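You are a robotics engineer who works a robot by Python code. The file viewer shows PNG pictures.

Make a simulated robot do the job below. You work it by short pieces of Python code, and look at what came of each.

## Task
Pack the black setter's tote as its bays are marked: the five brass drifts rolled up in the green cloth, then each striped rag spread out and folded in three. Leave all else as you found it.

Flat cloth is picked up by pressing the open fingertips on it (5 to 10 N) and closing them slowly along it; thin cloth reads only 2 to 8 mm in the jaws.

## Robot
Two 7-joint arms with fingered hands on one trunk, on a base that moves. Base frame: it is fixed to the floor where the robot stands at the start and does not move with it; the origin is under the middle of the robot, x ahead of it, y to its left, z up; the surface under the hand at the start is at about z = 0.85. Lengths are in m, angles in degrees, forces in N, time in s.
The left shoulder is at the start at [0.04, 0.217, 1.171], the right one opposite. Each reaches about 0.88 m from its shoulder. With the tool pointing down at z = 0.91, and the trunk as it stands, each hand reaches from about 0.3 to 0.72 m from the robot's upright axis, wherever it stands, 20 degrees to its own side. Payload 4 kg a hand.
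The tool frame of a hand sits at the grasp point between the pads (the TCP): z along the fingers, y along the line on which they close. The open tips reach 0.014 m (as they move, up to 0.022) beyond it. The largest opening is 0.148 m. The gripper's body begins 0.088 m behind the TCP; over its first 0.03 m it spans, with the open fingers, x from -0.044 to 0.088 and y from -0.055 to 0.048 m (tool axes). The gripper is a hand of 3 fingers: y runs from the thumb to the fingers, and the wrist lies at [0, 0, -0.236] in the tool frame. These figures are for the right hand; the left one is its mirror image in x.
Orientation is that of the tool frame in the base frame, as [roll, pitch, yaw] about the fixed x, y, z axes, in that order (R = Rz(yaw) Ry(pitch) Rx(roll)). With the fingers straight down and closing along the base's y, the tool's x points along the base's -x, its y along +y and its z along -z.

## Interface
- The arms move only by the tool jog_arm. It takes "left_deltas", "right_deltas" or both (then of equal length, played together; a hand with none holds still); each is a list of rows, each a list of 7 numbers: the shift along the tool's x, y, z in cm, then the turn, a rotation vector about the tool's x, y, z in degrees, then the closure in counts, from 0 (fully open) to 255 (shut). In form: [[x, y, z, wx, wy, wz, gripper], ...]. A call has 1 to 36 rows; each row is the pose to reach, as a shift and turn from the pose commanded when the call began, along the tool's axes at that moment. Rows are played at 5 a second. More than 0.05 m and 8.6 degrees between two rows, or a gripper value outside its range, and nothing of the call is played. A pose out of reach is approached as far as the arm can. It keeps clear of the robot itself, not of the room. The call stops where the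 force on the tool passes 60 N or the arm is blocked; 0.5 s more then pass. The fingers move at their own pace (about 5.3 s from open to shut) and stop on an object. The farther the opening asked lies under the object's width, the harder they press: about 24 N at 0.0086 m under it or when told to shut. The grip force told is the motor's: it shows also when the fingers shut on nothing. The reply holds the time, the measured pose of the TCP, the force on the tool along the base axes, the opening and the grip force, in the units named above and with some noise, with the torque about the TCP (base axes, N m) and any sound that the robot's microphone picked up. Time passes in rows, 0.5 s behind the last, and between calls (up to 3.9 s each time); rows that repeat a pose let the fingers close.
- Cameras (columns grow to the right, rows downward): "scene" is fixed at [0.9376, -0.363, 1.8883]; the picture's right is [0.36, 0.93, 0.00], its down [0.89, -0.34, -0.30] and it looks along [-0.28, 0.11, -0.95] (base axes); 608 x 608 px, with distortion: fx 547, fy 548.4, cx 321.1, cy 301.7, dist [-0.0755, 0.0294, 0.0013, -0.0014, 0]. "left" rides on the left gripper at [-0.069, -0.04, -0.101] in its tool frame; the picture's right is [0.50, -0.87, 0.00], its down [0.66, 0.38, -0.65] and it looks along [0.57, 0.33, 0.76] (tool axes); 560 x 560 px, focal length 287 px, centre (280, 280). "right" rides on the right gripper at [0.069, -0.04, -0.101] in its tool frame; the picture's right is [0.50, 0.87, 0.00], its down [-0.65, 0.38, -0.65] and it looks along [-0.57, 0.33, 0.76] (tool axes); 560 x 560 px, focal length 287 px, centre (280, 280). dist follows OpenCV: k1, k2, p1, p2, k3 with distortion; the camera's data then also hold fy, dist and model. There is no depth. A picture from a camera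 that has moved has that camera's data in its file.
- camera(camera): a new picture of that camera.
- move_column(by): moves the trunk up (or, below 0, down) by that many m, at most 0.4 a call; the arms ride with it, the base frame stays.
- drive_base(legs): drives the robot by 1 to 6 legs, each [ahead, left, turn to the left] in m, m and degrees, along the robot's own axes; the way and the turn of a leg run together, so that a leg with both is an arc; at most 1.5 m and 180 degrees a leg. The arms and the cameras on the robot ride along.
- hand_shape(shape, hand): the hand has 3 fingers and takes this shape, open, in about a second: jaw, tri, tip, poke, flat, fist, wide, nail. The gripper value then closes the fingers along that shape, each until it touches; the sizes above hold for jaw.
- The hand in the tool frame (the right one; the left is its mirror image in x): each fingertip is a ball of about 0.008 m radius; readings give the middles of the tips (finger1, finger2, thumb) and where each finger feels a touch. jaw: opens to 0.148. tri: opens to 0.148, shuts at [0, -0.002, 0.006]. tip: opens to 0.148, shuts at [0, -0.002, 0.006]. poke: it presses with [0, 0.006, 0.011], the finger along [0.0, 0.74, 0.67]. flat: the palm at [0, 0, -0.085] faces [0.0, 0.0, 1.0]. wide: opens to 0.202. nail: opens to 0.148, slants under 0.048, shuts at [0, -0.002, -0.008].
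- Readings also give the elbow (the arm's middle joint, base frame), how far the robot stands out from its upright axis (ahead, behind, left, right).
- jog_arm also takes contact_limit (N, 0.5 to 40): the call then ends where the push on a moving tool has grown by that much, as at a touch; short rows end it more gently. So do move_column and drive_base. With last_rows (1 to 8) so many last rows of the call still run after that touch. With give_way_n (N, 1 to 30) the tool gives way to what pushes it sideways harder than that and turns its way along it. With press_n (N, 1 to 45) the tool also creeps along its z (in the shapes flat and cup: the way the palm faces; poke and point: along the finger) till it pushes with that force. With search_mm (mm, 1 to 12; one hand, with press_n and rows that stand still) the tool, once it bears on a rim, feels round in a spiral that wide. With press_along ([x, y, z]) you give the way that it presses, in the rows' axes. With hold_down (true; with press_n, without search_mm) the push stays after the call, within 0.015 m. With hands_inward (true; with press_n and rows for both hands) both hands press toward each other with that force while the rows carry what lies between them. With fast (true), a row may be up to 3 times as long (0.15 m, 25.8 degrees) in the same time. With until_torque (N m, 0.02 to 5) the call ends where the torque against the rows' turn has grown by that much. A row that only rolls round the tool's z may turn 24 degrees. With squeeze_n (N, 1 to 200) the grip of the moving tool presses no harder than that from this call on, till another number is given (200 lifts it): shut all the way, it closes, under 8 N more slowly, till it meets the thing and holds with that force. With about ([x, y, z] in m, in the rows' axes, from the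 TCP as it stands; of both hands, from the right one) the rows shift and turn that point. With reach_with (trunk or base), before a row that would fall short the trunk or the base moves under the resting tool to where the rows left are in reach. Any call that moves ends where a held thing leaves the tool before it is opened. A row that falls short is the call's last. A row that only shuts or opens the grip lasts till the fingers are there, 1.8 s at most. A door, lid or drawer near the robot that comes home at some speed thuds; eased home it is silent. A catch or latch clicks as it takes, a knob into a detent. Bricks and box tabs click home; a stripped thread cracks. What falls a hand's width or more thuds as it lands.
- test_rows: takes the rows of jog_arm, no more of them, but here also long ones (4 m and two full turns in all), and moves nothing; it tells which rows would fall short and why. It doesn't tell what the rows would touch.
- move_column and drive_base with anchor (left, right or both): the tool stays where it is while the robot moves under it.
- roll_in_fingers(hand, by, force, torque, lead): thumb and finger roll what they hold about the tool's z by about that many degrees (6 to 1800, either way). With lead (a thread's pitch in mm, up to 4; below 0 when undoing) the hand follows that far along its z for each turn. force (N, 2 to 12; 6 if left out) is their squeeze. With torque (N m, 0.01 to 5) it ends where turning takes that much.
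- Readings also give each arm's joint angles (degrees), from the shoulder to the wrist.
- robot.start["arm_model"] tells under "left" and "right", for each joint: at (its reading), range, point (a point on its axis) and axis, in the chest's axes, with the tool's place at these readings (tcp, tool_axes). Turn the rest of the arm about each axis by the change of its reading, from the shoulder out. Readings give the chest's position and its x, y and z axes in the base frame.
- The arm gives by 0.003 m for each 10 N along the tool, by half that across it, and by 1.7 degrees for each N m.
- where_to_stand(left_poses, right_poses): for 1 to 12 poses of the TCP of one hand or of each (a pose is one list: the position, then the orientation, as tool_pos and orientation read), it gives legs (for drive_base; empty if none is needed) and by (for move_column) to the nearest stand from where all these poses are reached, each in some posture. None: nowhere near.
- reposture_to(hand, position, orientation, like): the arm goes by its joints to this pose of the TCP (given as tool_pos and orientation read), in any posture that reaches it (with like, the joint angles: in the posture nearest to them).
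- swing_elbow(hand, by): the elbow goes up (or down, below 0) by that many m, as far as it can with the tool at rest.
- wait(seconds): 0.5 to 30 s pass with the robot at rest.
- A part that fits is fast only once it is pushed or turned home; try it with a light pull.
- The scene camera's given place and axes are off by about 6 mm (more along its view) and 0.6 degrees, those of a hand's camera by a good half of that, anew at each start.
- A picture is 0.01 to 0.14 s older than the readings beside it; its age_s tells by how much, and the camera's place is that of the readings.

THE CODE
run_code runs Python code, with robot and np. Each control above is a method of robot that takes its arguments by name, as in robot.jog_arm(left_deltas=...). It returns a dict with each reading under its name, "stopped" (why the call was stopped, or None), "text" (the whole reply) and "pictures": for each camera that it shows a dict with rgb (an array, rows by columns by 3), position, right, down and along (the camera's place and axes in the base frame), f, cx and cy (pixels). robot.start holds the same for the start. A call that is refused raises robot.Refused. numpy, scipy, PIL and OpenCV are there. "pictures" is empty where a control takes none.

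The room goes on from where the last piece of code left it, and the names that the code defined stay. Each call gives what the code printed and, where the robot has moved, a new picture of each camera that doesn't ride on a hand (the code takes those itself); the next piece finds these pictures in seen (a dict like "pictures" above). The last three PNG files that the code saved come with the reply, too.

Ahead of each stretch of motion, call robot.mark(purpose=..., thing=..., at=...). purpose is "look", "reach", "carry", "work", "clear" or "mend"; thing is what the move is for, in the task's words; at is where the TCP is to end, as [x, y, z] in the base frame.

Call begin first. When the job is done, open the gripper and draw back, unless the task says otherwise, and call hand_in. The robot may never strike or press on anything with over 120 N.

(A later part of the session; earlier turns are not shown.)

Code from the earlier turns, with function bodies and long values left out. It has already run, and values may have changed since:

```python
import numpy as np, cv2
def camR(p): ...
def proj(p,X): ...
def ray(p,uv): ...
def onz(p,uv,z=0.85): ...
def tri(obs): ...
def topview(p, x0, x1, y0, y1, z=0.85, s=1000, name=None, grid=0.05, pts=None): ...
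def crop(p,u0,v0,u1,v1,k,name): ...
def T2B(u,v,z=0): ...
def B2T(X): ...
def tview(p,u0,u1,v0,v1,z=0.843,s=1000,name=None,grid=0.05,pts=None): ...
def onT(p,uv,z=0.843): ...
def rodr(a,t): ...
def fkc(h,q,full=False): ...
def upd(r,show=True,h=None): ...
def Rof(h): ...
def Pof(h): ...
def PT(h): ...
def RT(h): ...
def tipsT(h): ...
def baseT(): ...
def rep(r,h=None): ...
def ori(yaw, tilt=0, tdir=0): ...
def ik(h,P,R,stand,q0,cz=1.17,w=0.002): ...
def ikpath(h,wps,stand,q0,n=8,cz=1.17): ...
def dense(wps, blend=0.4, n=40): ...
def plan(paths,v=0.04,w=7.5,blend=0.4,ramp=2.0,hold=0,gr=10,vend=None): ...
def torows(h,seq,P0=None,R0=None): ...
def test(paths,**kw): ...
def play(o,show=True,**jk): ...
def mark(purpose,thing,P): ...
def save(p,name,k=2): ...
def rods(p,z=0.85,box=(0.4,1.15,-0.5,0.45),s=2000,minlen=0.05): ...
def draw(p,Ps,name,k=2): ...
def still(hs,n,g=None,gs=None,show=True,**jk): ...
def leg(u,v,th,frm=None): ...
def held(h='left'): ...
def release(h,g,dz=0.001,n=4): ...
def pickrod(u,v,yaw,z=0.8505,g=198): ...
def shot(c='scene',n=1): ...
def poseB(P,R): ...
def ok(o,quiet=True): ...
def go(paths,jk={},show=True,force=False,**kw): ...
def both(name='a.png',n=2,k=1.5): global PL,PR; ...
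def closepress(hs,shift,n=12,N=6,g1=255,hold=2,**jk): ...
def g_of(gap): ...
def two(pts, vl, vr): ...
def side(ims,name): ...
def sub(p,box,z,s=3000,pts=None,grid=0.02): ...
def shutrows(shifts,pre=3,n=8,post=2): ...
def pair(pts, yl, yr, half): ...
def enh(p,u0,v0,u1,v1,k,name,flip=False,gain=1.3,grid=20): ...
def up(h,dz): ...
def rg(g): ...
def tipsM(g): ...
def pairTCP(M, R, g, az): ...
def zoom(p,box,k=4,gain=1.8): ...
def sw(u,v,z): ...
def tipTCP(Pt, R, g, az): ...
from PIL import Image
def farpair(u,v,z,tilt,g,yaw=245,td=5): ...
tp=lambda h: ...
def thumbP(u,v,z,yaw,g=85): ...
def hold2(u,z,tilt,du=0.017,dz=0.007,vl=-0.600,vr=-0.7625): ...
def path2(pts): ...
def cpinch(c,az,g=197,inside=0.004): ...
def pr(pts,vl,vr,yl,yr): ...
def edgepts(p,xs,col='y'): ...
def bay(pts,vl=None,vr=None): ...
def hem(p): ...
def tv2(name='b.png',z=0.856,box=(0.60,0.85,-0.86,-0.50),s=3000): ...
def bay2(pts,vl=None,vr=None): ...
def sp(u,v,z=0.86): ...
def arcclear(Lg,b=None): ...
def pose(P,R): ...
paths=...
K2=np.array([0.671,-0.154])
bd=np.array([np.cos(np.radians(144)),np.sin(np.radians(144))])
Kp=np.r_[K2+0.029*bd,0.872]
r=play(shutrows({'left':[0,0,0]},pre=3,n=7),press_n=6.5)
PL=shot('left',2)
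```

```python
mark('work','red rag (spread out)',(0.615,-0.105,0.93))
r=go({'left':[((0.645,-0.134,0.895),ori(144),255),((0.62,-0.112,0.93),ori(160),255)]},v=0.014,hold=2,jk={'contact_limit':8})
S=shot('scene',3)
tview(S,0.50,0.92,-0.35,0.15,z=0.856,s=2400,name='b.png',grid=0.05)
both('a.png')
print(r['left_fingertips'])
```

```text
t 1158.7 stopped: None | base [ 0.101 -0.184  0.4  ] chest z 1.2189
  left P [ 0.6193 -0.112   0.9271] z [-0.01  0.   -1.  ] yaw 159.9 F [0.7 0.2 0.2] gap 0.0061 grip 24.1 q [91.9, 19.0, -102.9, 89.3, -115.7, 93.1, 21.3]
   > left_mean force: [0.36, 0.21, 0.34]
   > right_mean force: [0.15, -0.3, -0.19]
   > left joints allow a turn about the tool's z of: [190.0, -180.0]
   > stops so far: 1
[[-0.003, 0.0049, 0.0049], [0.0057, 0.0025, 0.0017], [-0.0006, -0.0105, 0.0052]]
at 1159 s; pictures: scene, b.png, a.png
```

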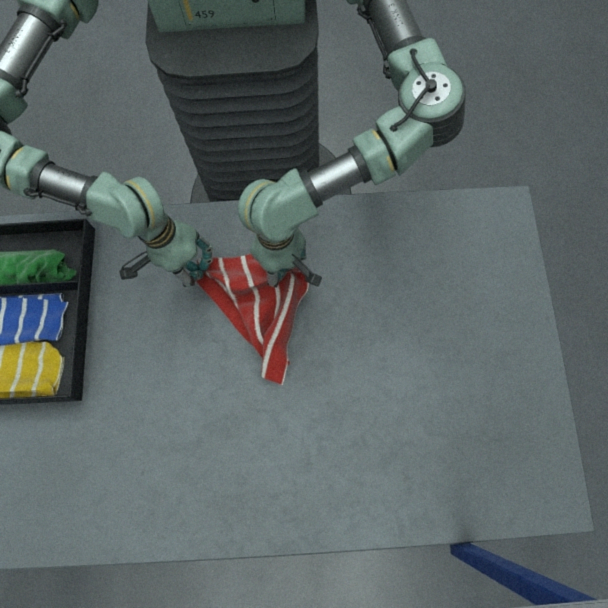

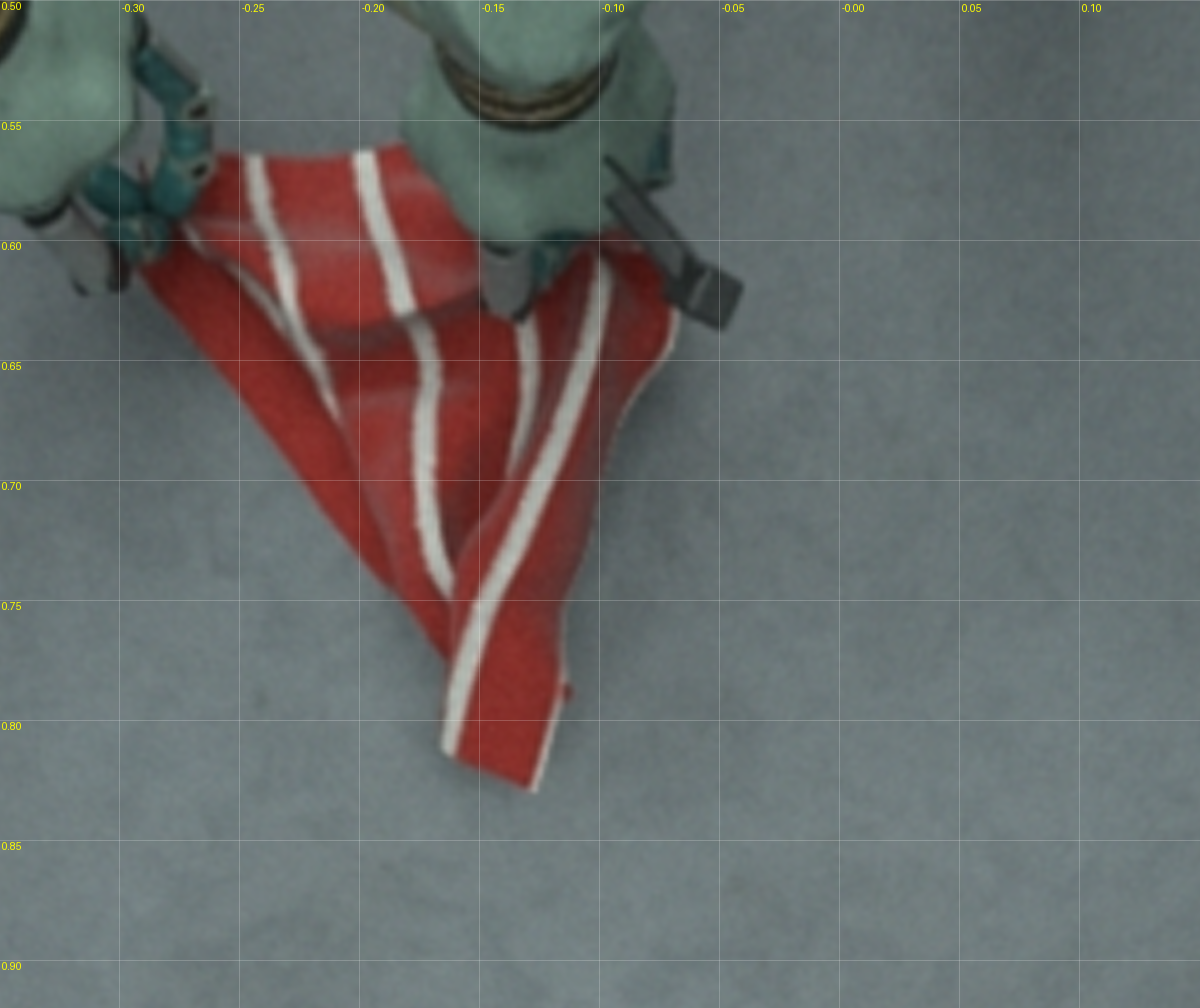

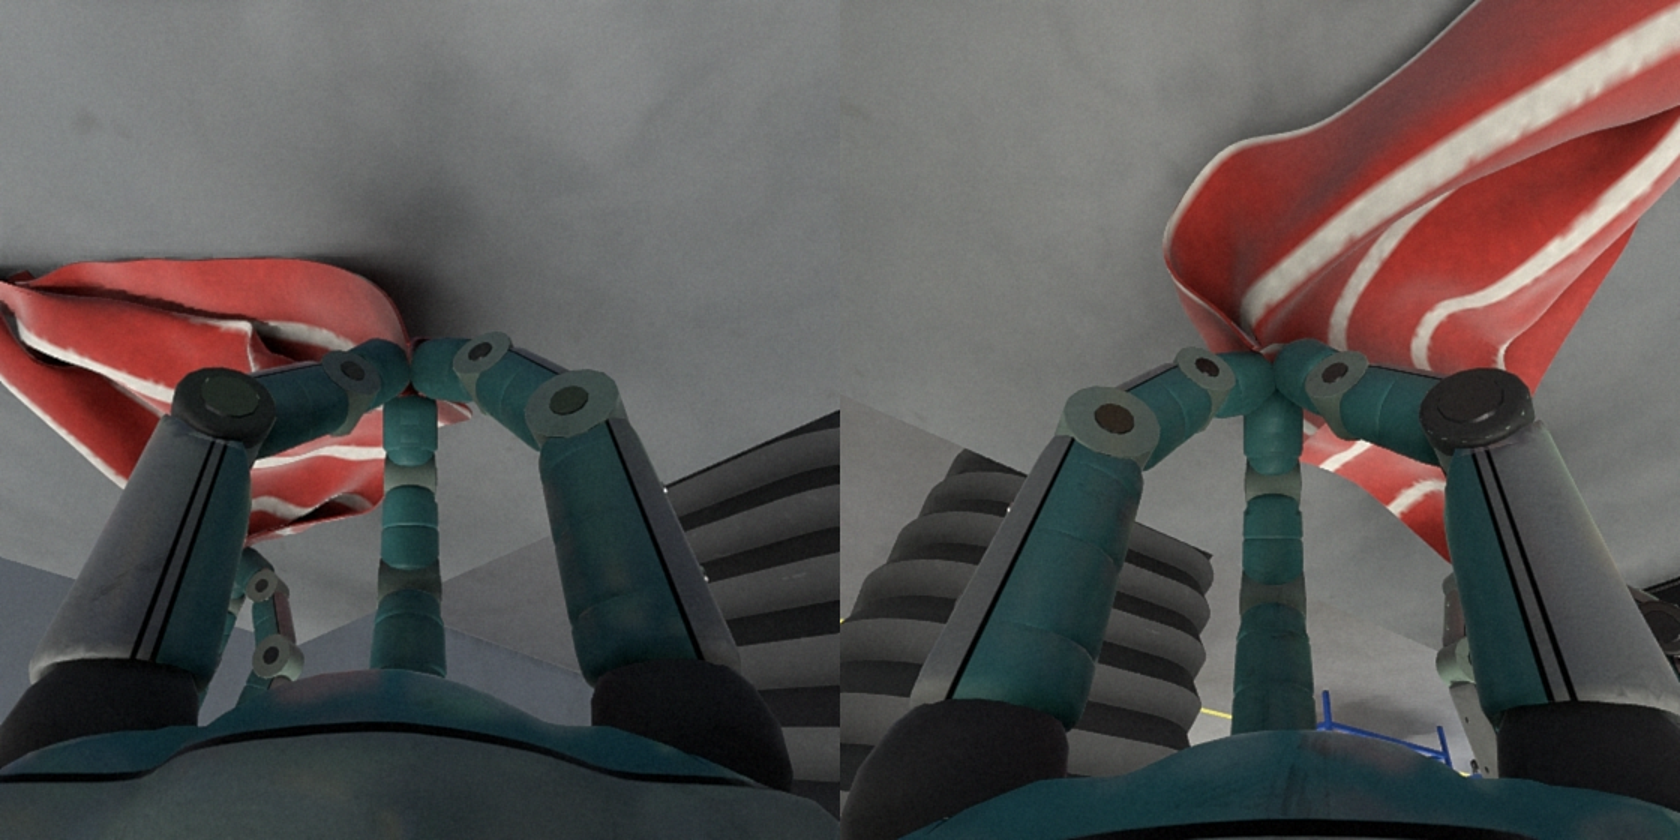

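```python
mark('work','red rag (spread out)',(0.73,-0.11,1.125))
r=go({'left':[((0.66,-0.111,1.02),ori(160),255),((0.735,-0.110,1.125),ori(160,6),255)],
      'right':[((0.655,-0.276,1.03),ori(172,4,75),255),((0.735,-0.275,1.15),ori(165,6),255)]},v=0.022,hold=3)
S=shot('scene',2)
Image.fromarray(S['rgb'][180:450,60:400]).resize((1360,1080),Image.BICUBIC).save('b.png')
both('a.png')
```

```text
t 1163.4 stopped: None | base [ 0.101 -0.184  0.4  ] chest z 1.2189
  left P [ 0.7347 -0.1095  1.1252] z [ 0.1  -0.   -0.99] yaw 160.0 F [-0.4  0.2  0.2] gap 0.0061 grip 23.7 q [110.0, 8.1, -103.9, 54.2, -106.0, 107.1, -10.4]
  right P [ 0.7339 -0.2751  1.1503] z [ 0.11  0.   -0.99] yaw 165.1 F [ 0.3 -0.7 -0.1] gap 0.003 grip 24.3 q [111.9, 12.6, -102.1, 56.6, -108.9, 111.0, 21.9]
   > left_mean force: [-0.19, 0.17, -0.04]
   > right_mean force: [0.02, -0.6, -0.51]
   > left joints allow a turn about the tool's z of: [160.0, -190.0]
   > right joints allow a turn about the tool's z of: [160.0, -190.0]
   > stops so far: 1
at 1166 s; pictures: scene, b.png, a.png
```

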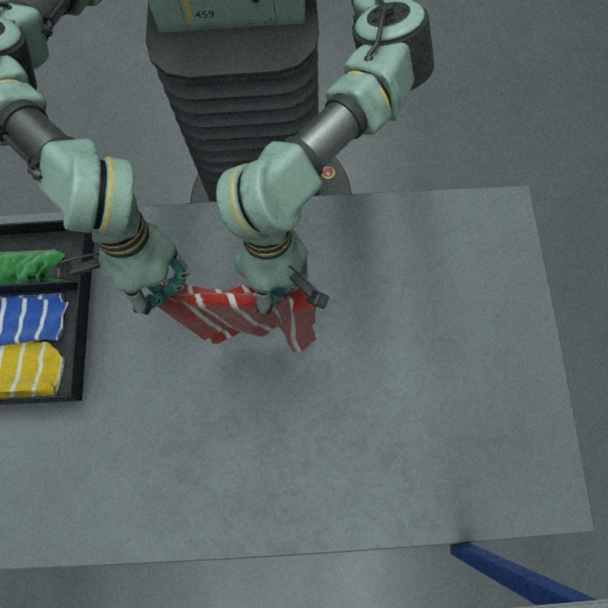

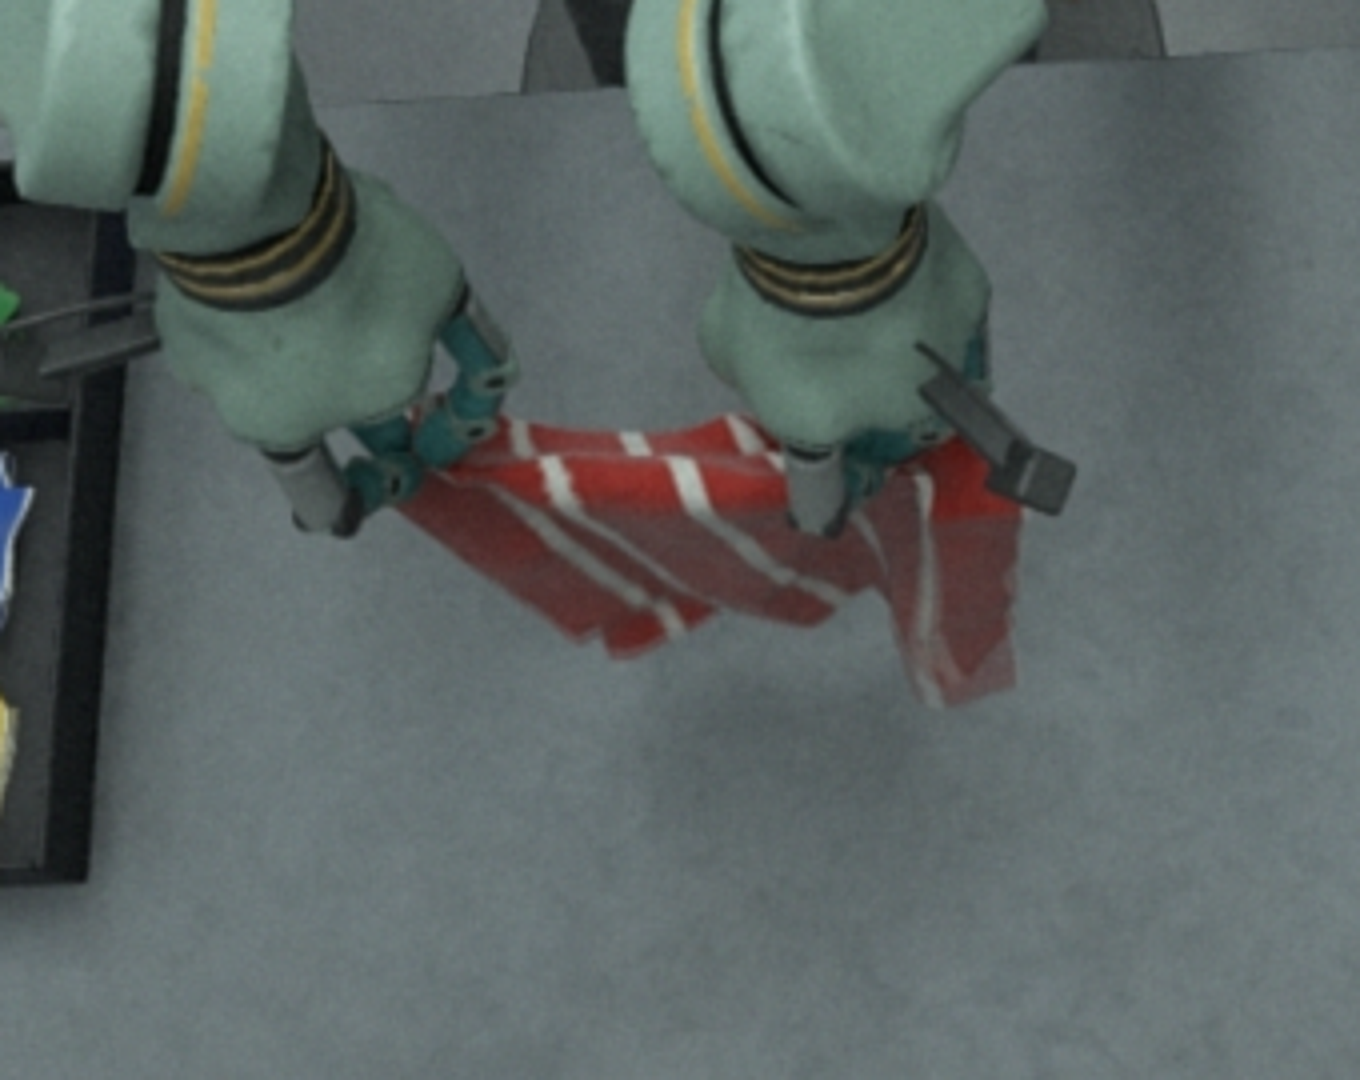

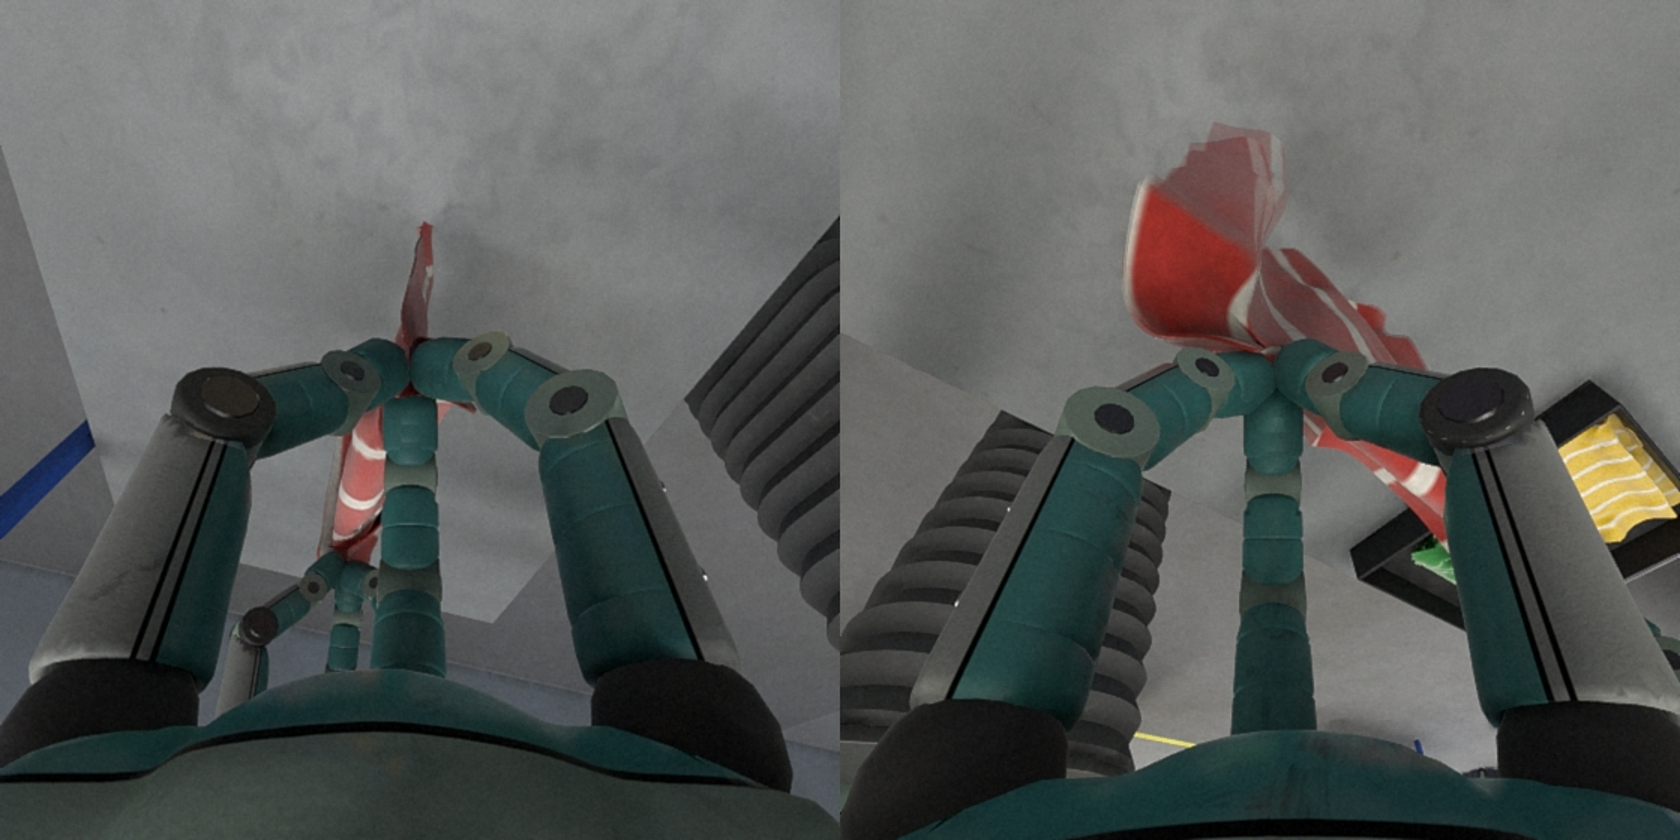

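```python
r=go({'left':[((0.738,-0.095,1.122),ori(162,6),255)],'right':[((0.738,-0.277,1.148),ori(160,6),255)]},v=0.004,hold=2,jk={'contact_limit':4})
S=shot('scene',2)
Image.fromarray(S['rgb'][180:450,60:400]).resize((1360,1080),Image.BICUBIC).save('b.png')
both('a.png')
```

```text
t 1167.8 stopped: None | base [ 0.101 -0.184  0.4  ] chest z 1.2189
  left P [ 0.738  -0.0951  1.1216] z [ 0.11 -0.   -0.99] yaw 162.0 F [-0.2  0.2  0.4] gap 0.0061 grip 23.3 q [109.7, 9.7, -104.1, 55.1, -106.4, 106.5, -8.9]
  right P [ 0.7384 -0.2763  1.148 ] z [ 0.1  -0.01 -0.99] yaw 159.7 F [ 1.  -0.4 -0.2] gap 0.003 grip 23.9 q [111.5, 11.7, -102.5, 54.3, -109.3, 111.7, 25.6]
   > left_mean force: [0.29, 0.19, 0.14]
   > right_mean force: [0.43, -0.5, -0.28]
   > left joints allow a turn about the tool's z of: [160.0, -190.0]
   > right joints allow a turn about the tool's z of: [150.0, -190.0]
   > stops so far: 1
at 1170 s; pictures: scene, b.png, a.png
```

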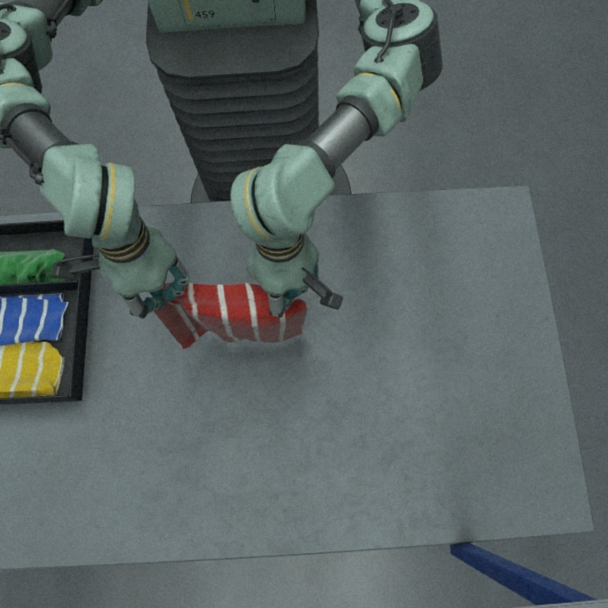

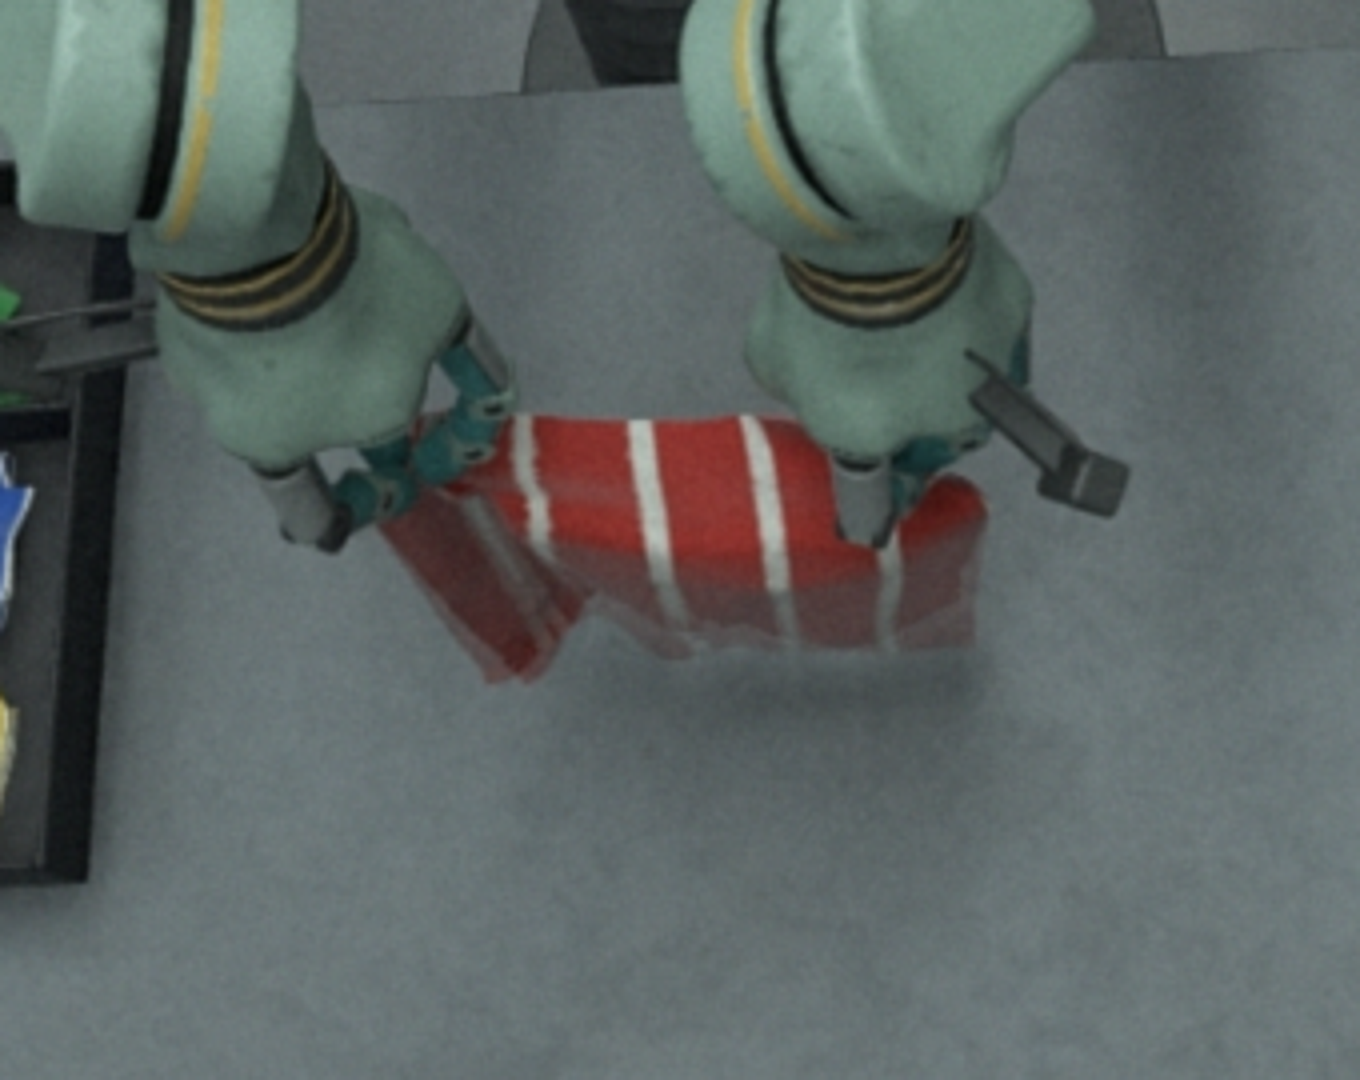

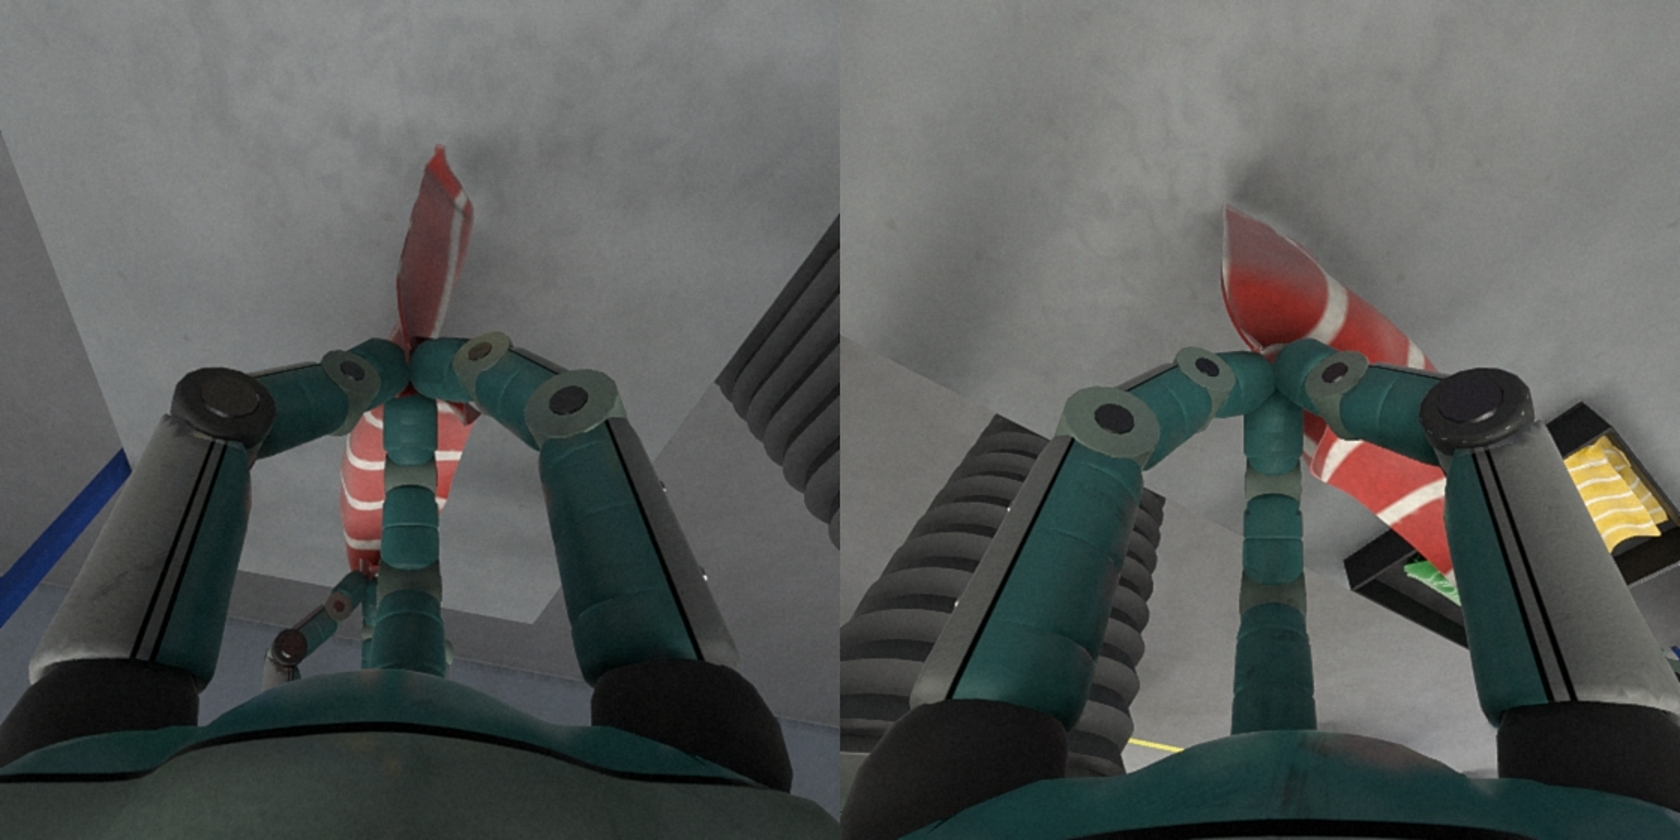

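```python
r=go({'left':[((0.738,-0.084,1.158),ori(166,6),255)],'right':[((0.738,-0.280,1.152),ori(158,6),255)]},v=0.005,hold=3,jk={'contact_limit':3.5})
S=shot('scene',2)
Image.fromarray(S['rgb'][180:450,60:400]).resize((1360,1080),Image.BICUBIC).save('b.png')
both('a.png')
```

```text
t 1172.5 stopped: None | base [ 0.101 -0.184  0.4  ] chest z 1.2189
  left P [ 0.738  -0.0837  1.158 ] z [ 0.1  -0.   -0.99] yaw 165.9 F [ 0.2 -0.4 -0.3] gap 0.0061 grip 24.3 q [113.1, 9.2, -105.3, 50.8, -105.3, 111.1, -11.1]
  right P [ 0.738  -0.2806  1.1523] z [ 0.1 -0.  -1. ] yaw 157.9 F [ 0.3 -0.  -0.1] gap 0.003 grip 24.7 q [111.8, 12.1, -102.5, 54.0, -109.1, 112.3, 26.4]
   > left_mean force: [0.1, -0.27, -0.1]
   > right_mean force: [0.45, -0.24, -0.18]
   > left joints allow a turn about the tool's z of: [160.0, -190.0]
   > right joints allow a turn about the tool's z of: [150.0, -200.0]
   > stops so far: 1
at 1174 s; pictures: scene, b.png, a.png
```

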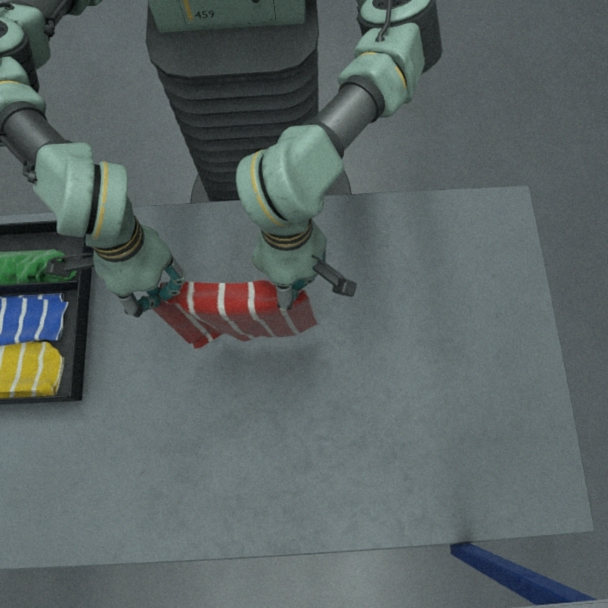

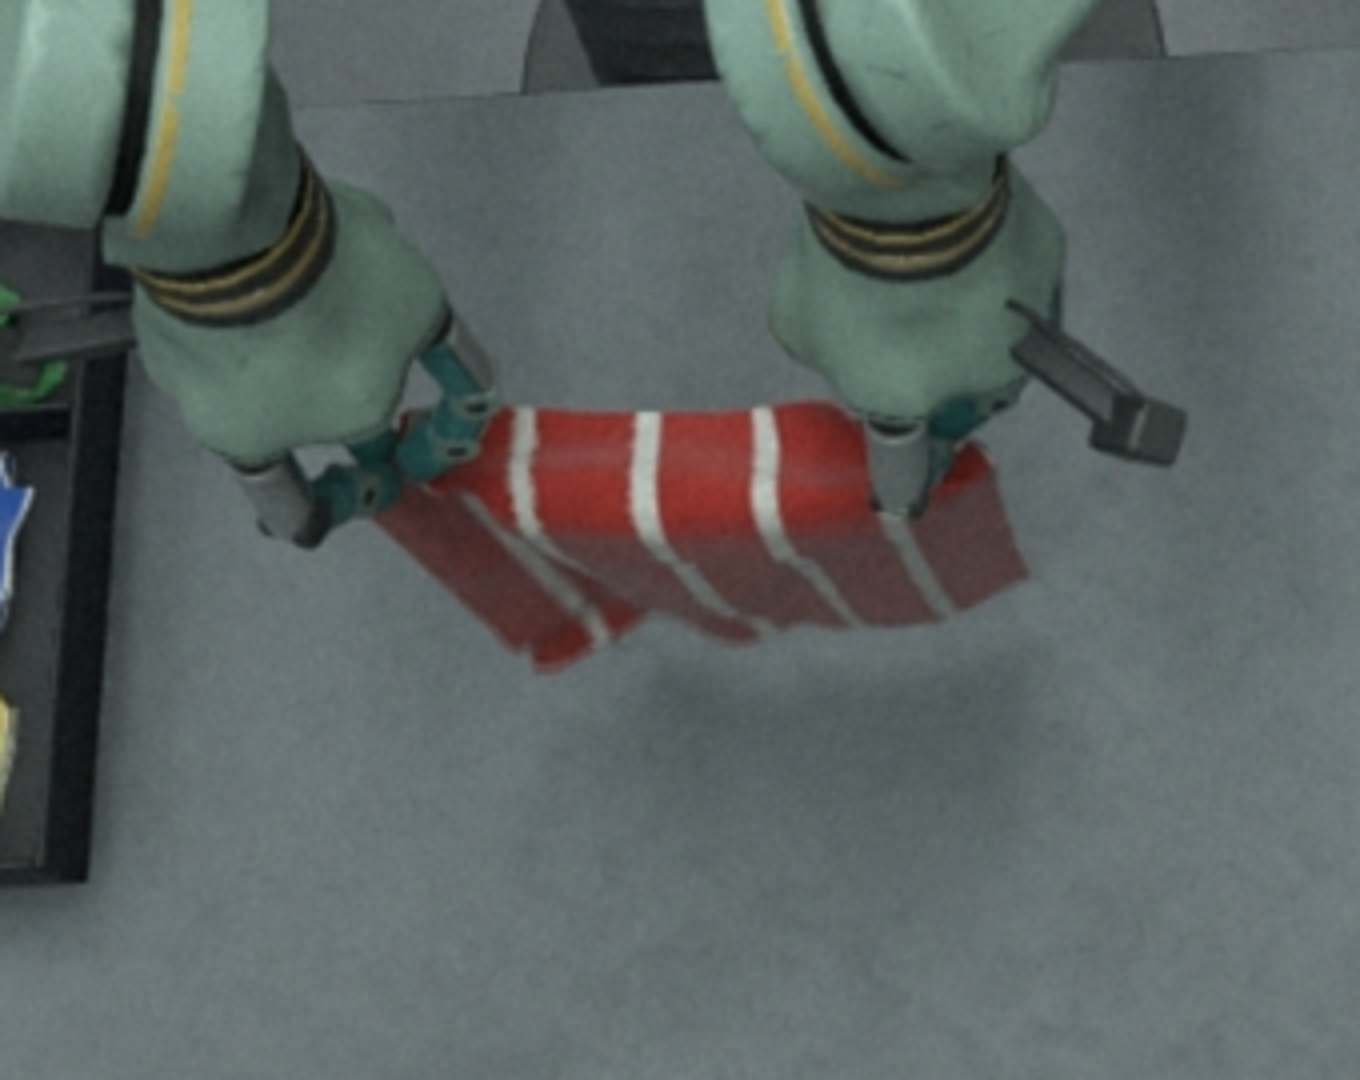

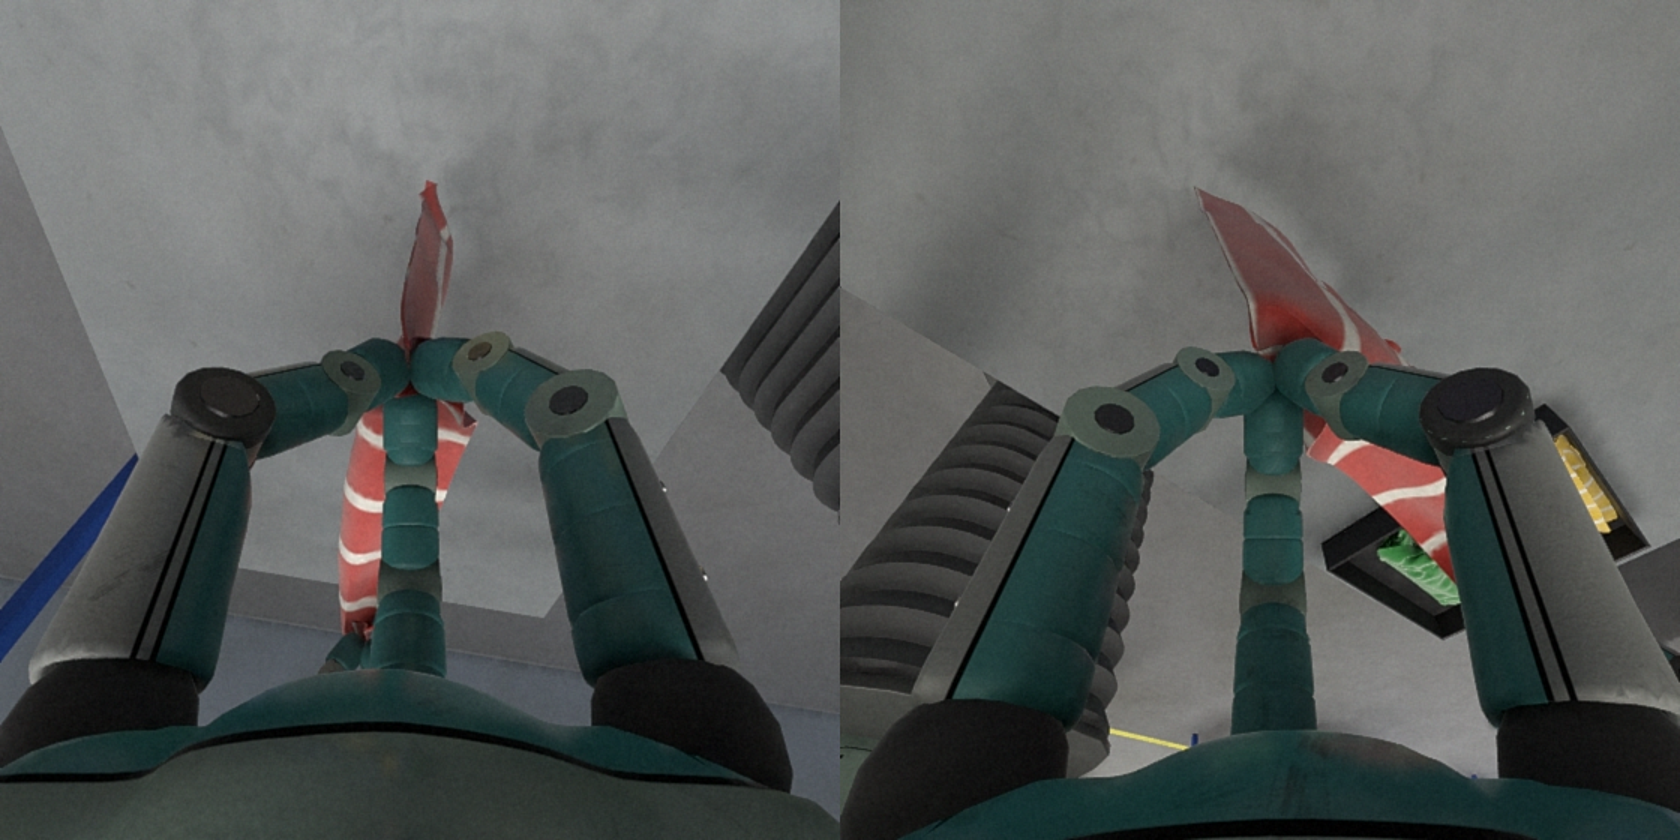

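```python
vl,vr=-0.083,-0.281
mark('work','red rag (spread out)',(0.39,vl,1.06))
paths={'left':[((0.46,vl,1.168),ori(212,-5),255),((0.392,vl,1.158),ori(222,-12),255),((0.392,vl,1.07),ori(222,-12),255)],
       'right':[((0.46,vr,1.163),ori(152,-14),255),((0.392,vr,1.153),ori(150,-25),255),((0.392,vr,1.065),ori(150,-25),255)]}
o=plan(paths,v=[0.024,0.016,0.014],hold=1,blend=0.25);print(ok(o,False))
r=play(o)
S=shot('scene',2)
Image.fromarray(S['rgb'][40:310,60:400]).resize((1360,1080),Image.BICUBIC).save('b.png')
both('a.png')
```

```text
26 rows; every row is in reach
True
t 1179.5 stopped: None | base [ 0.101 -0.184  0.4  ] chest z 1.2185
  left P [ 0.3915 -0.0832  1.0705] z [-0.21  0.   -0.98] yaw -137.4 F [0.1 0.1 1. ] gap 0.006 grip 23.8 q [100.3, 29.6, -83.6, 130.6, -99.4, 110.1, 108.0]
  right P [ 0.3918 -0.2811  1.0629] z [-0.42  0.   -0.91] yaw 147.7 F [-0.1  1.   0. ] gap 0.0029 grip 23.9 q [97.8, 31.8, -87.4, 123.2, -92.0, 110.4, 87.1]
   > left joints allow a turn about the tool's z of: [280.0, -90.0]
   > right joints allow a turn about the tool's z of: [90.0, -250.0]
   > stops so far: 1
at 1180 s; pictures: scene, b.png, a.png
```

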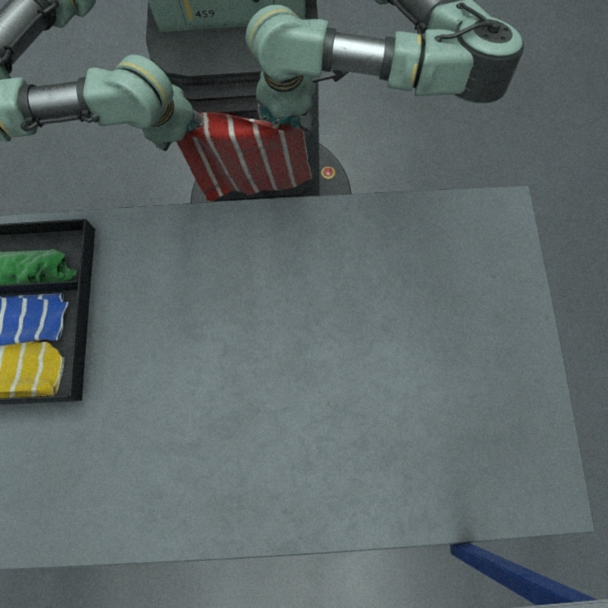

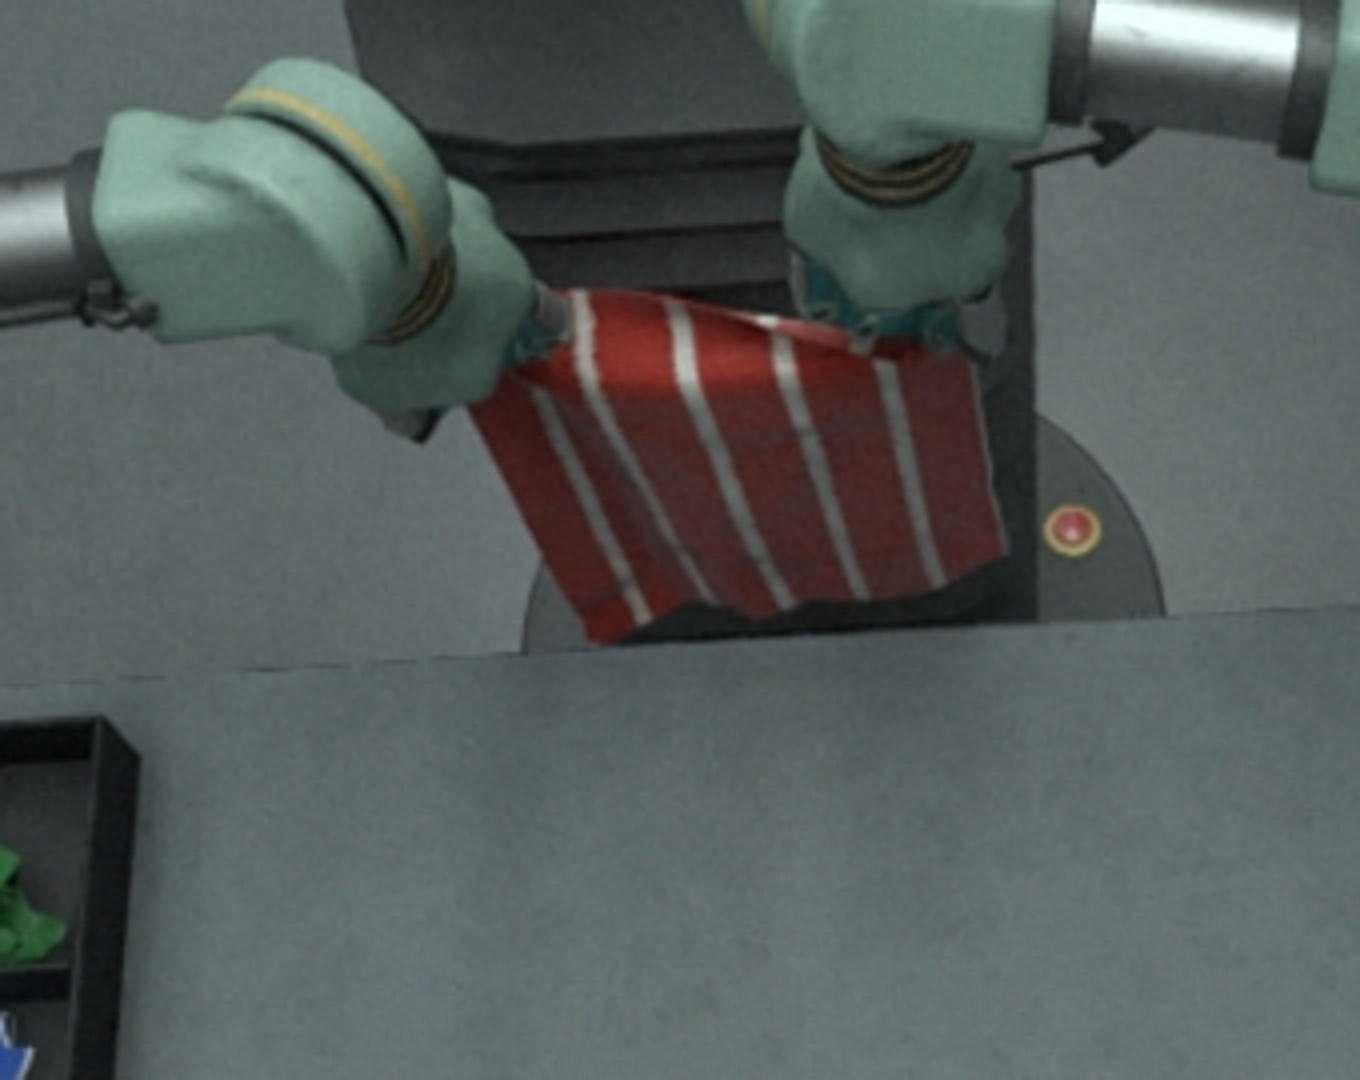

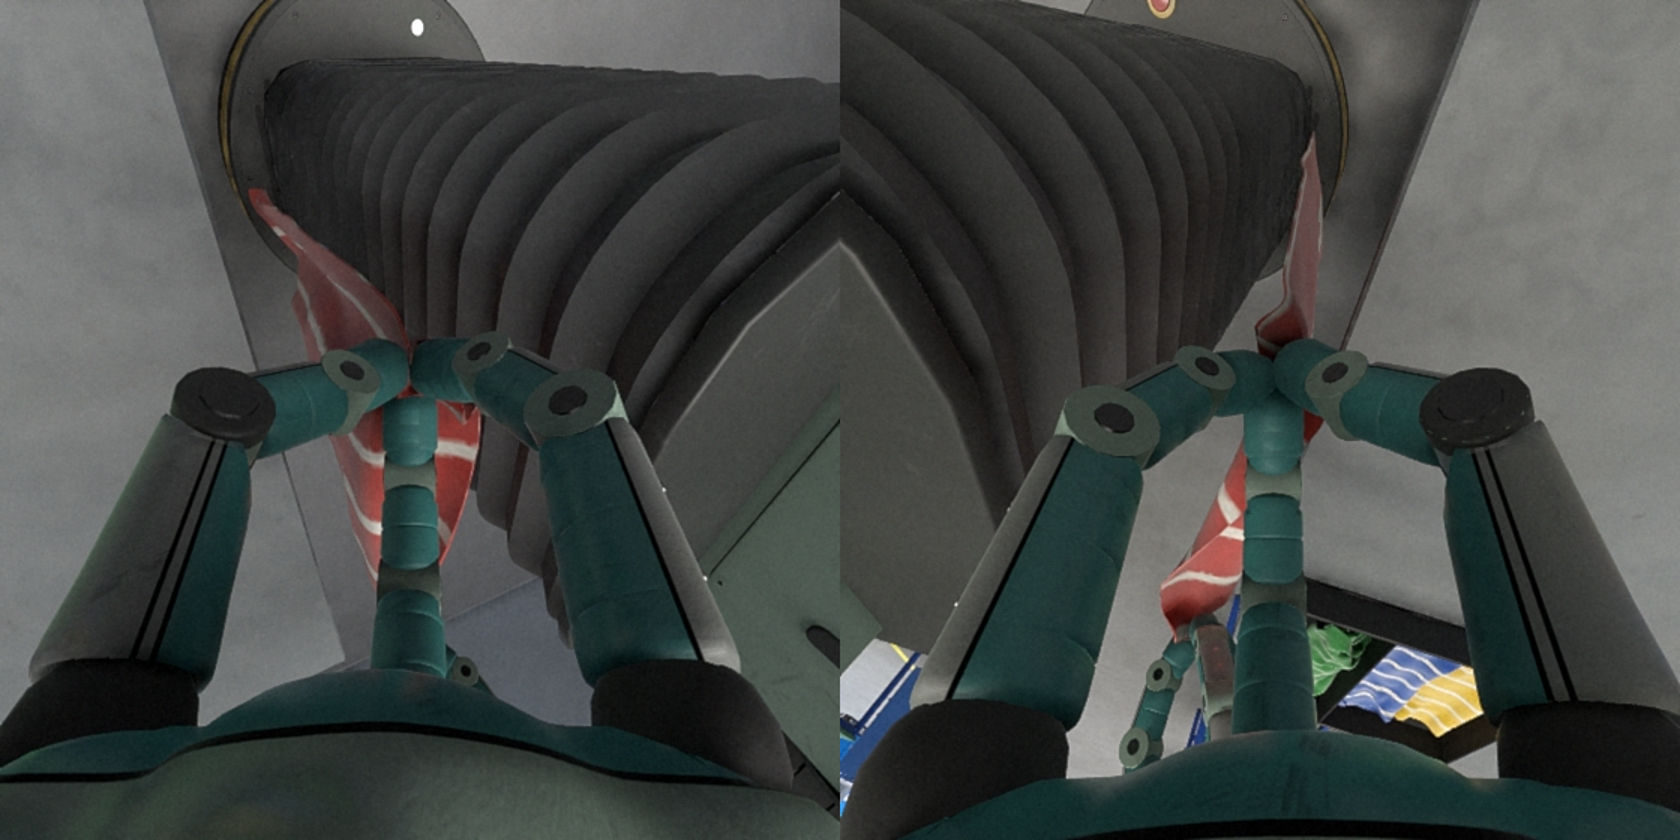

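```python
vl,vr=-0.082,-0.282
mark('work','red rag (spread out)',(0.74,vl,0.885))
paths={'left':[((0.412,vl,1.02),ori(222,-10),255),((0.49,vl,0.975),ori(222,-3),255),((0.59,vl,0.925),ori(222),255),((0.662,vl,0.890),ori(222),255)],
       'right':[((0.412,vr,1.015),ori(150,-28),255),((0.488,vr,0.972),ori(150,-32),255),((0.585,vr,0.925),ori(150,-30),255),((0.650,vr,0.895),ori(150,-26),255)]}
o=plan(paths,v=0.018,hold=0);print(ok(o,False))
r=play(o)
L=leg(0.181,-0.184,0);print(arcclear(L))
r=robot.drive_base(legs=[L]);upd(r)
S=shot('scene',2)
tview(S,0.40,0.95,-0.50,0.15,z=0.853,s=1700,name='b.png')
both('a.png')
```

```text
21 rows; every row is in reach
True
t 1185.3 stopped: None | base [ 0.101 -0.184  0.4  ] chest z 1.2185
  left P [ 0.6634 -0.0813  0.8912] z [ 0. -0. -1.] yaw -138.1 F [-0.1  0.6  0.6] gap 0.0059 grip 23.9 q [86.5, 19.5, -101.0, 78.4, -118.7, 92.0, 73.2]
  right P [ 0.6508 -0.2815  0.8957] z [-0.43 -0.   -0.9 ] yaw 147.5 F [-0.4  0.8  0.5] gap 0.0029 grip 23.9 q [86.5, 6.0, -112.1, 40.1, -99.9, 116.2, 22.6]
   > left joints allow a turn about the tool's z of: [250.0, -120.0]
   > right joints allow a turn about the tool's z of: [150.0, -190.0]
   > stops so far: 1
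[0.122 0.114 0.106 0.098 0.09  0.082 0.075 0.067 0.059 0.051 0.043]
t 1187.6 stopped: None | base [ 0.181 -0.179  0.3  ] chest z 1.2185
  left P [ 0.7437 -0.0846  0.8917] z [ 0.01 -0.   -1.  ] yaw -138.5 F [-0.   0.4  0.7] gap 0.0059 grip 23.7 q [86.5, 19.5, -101.0, 78.2, -118.7, 92.0, 73.1]
  right P [ 0.7285 -0.2852  0.8963] z [-0.43  0.   -0.9 ] yaw 147.1 F [0.1 1.  0.4] gap 0.0029 grip 23.8 q [86.6, 6.3, -112.0, 40.6, -99.9, 116.1, 22.9]
   > stops so far: 1
at 1188 s; pictures: scene, b.png, a.png
```

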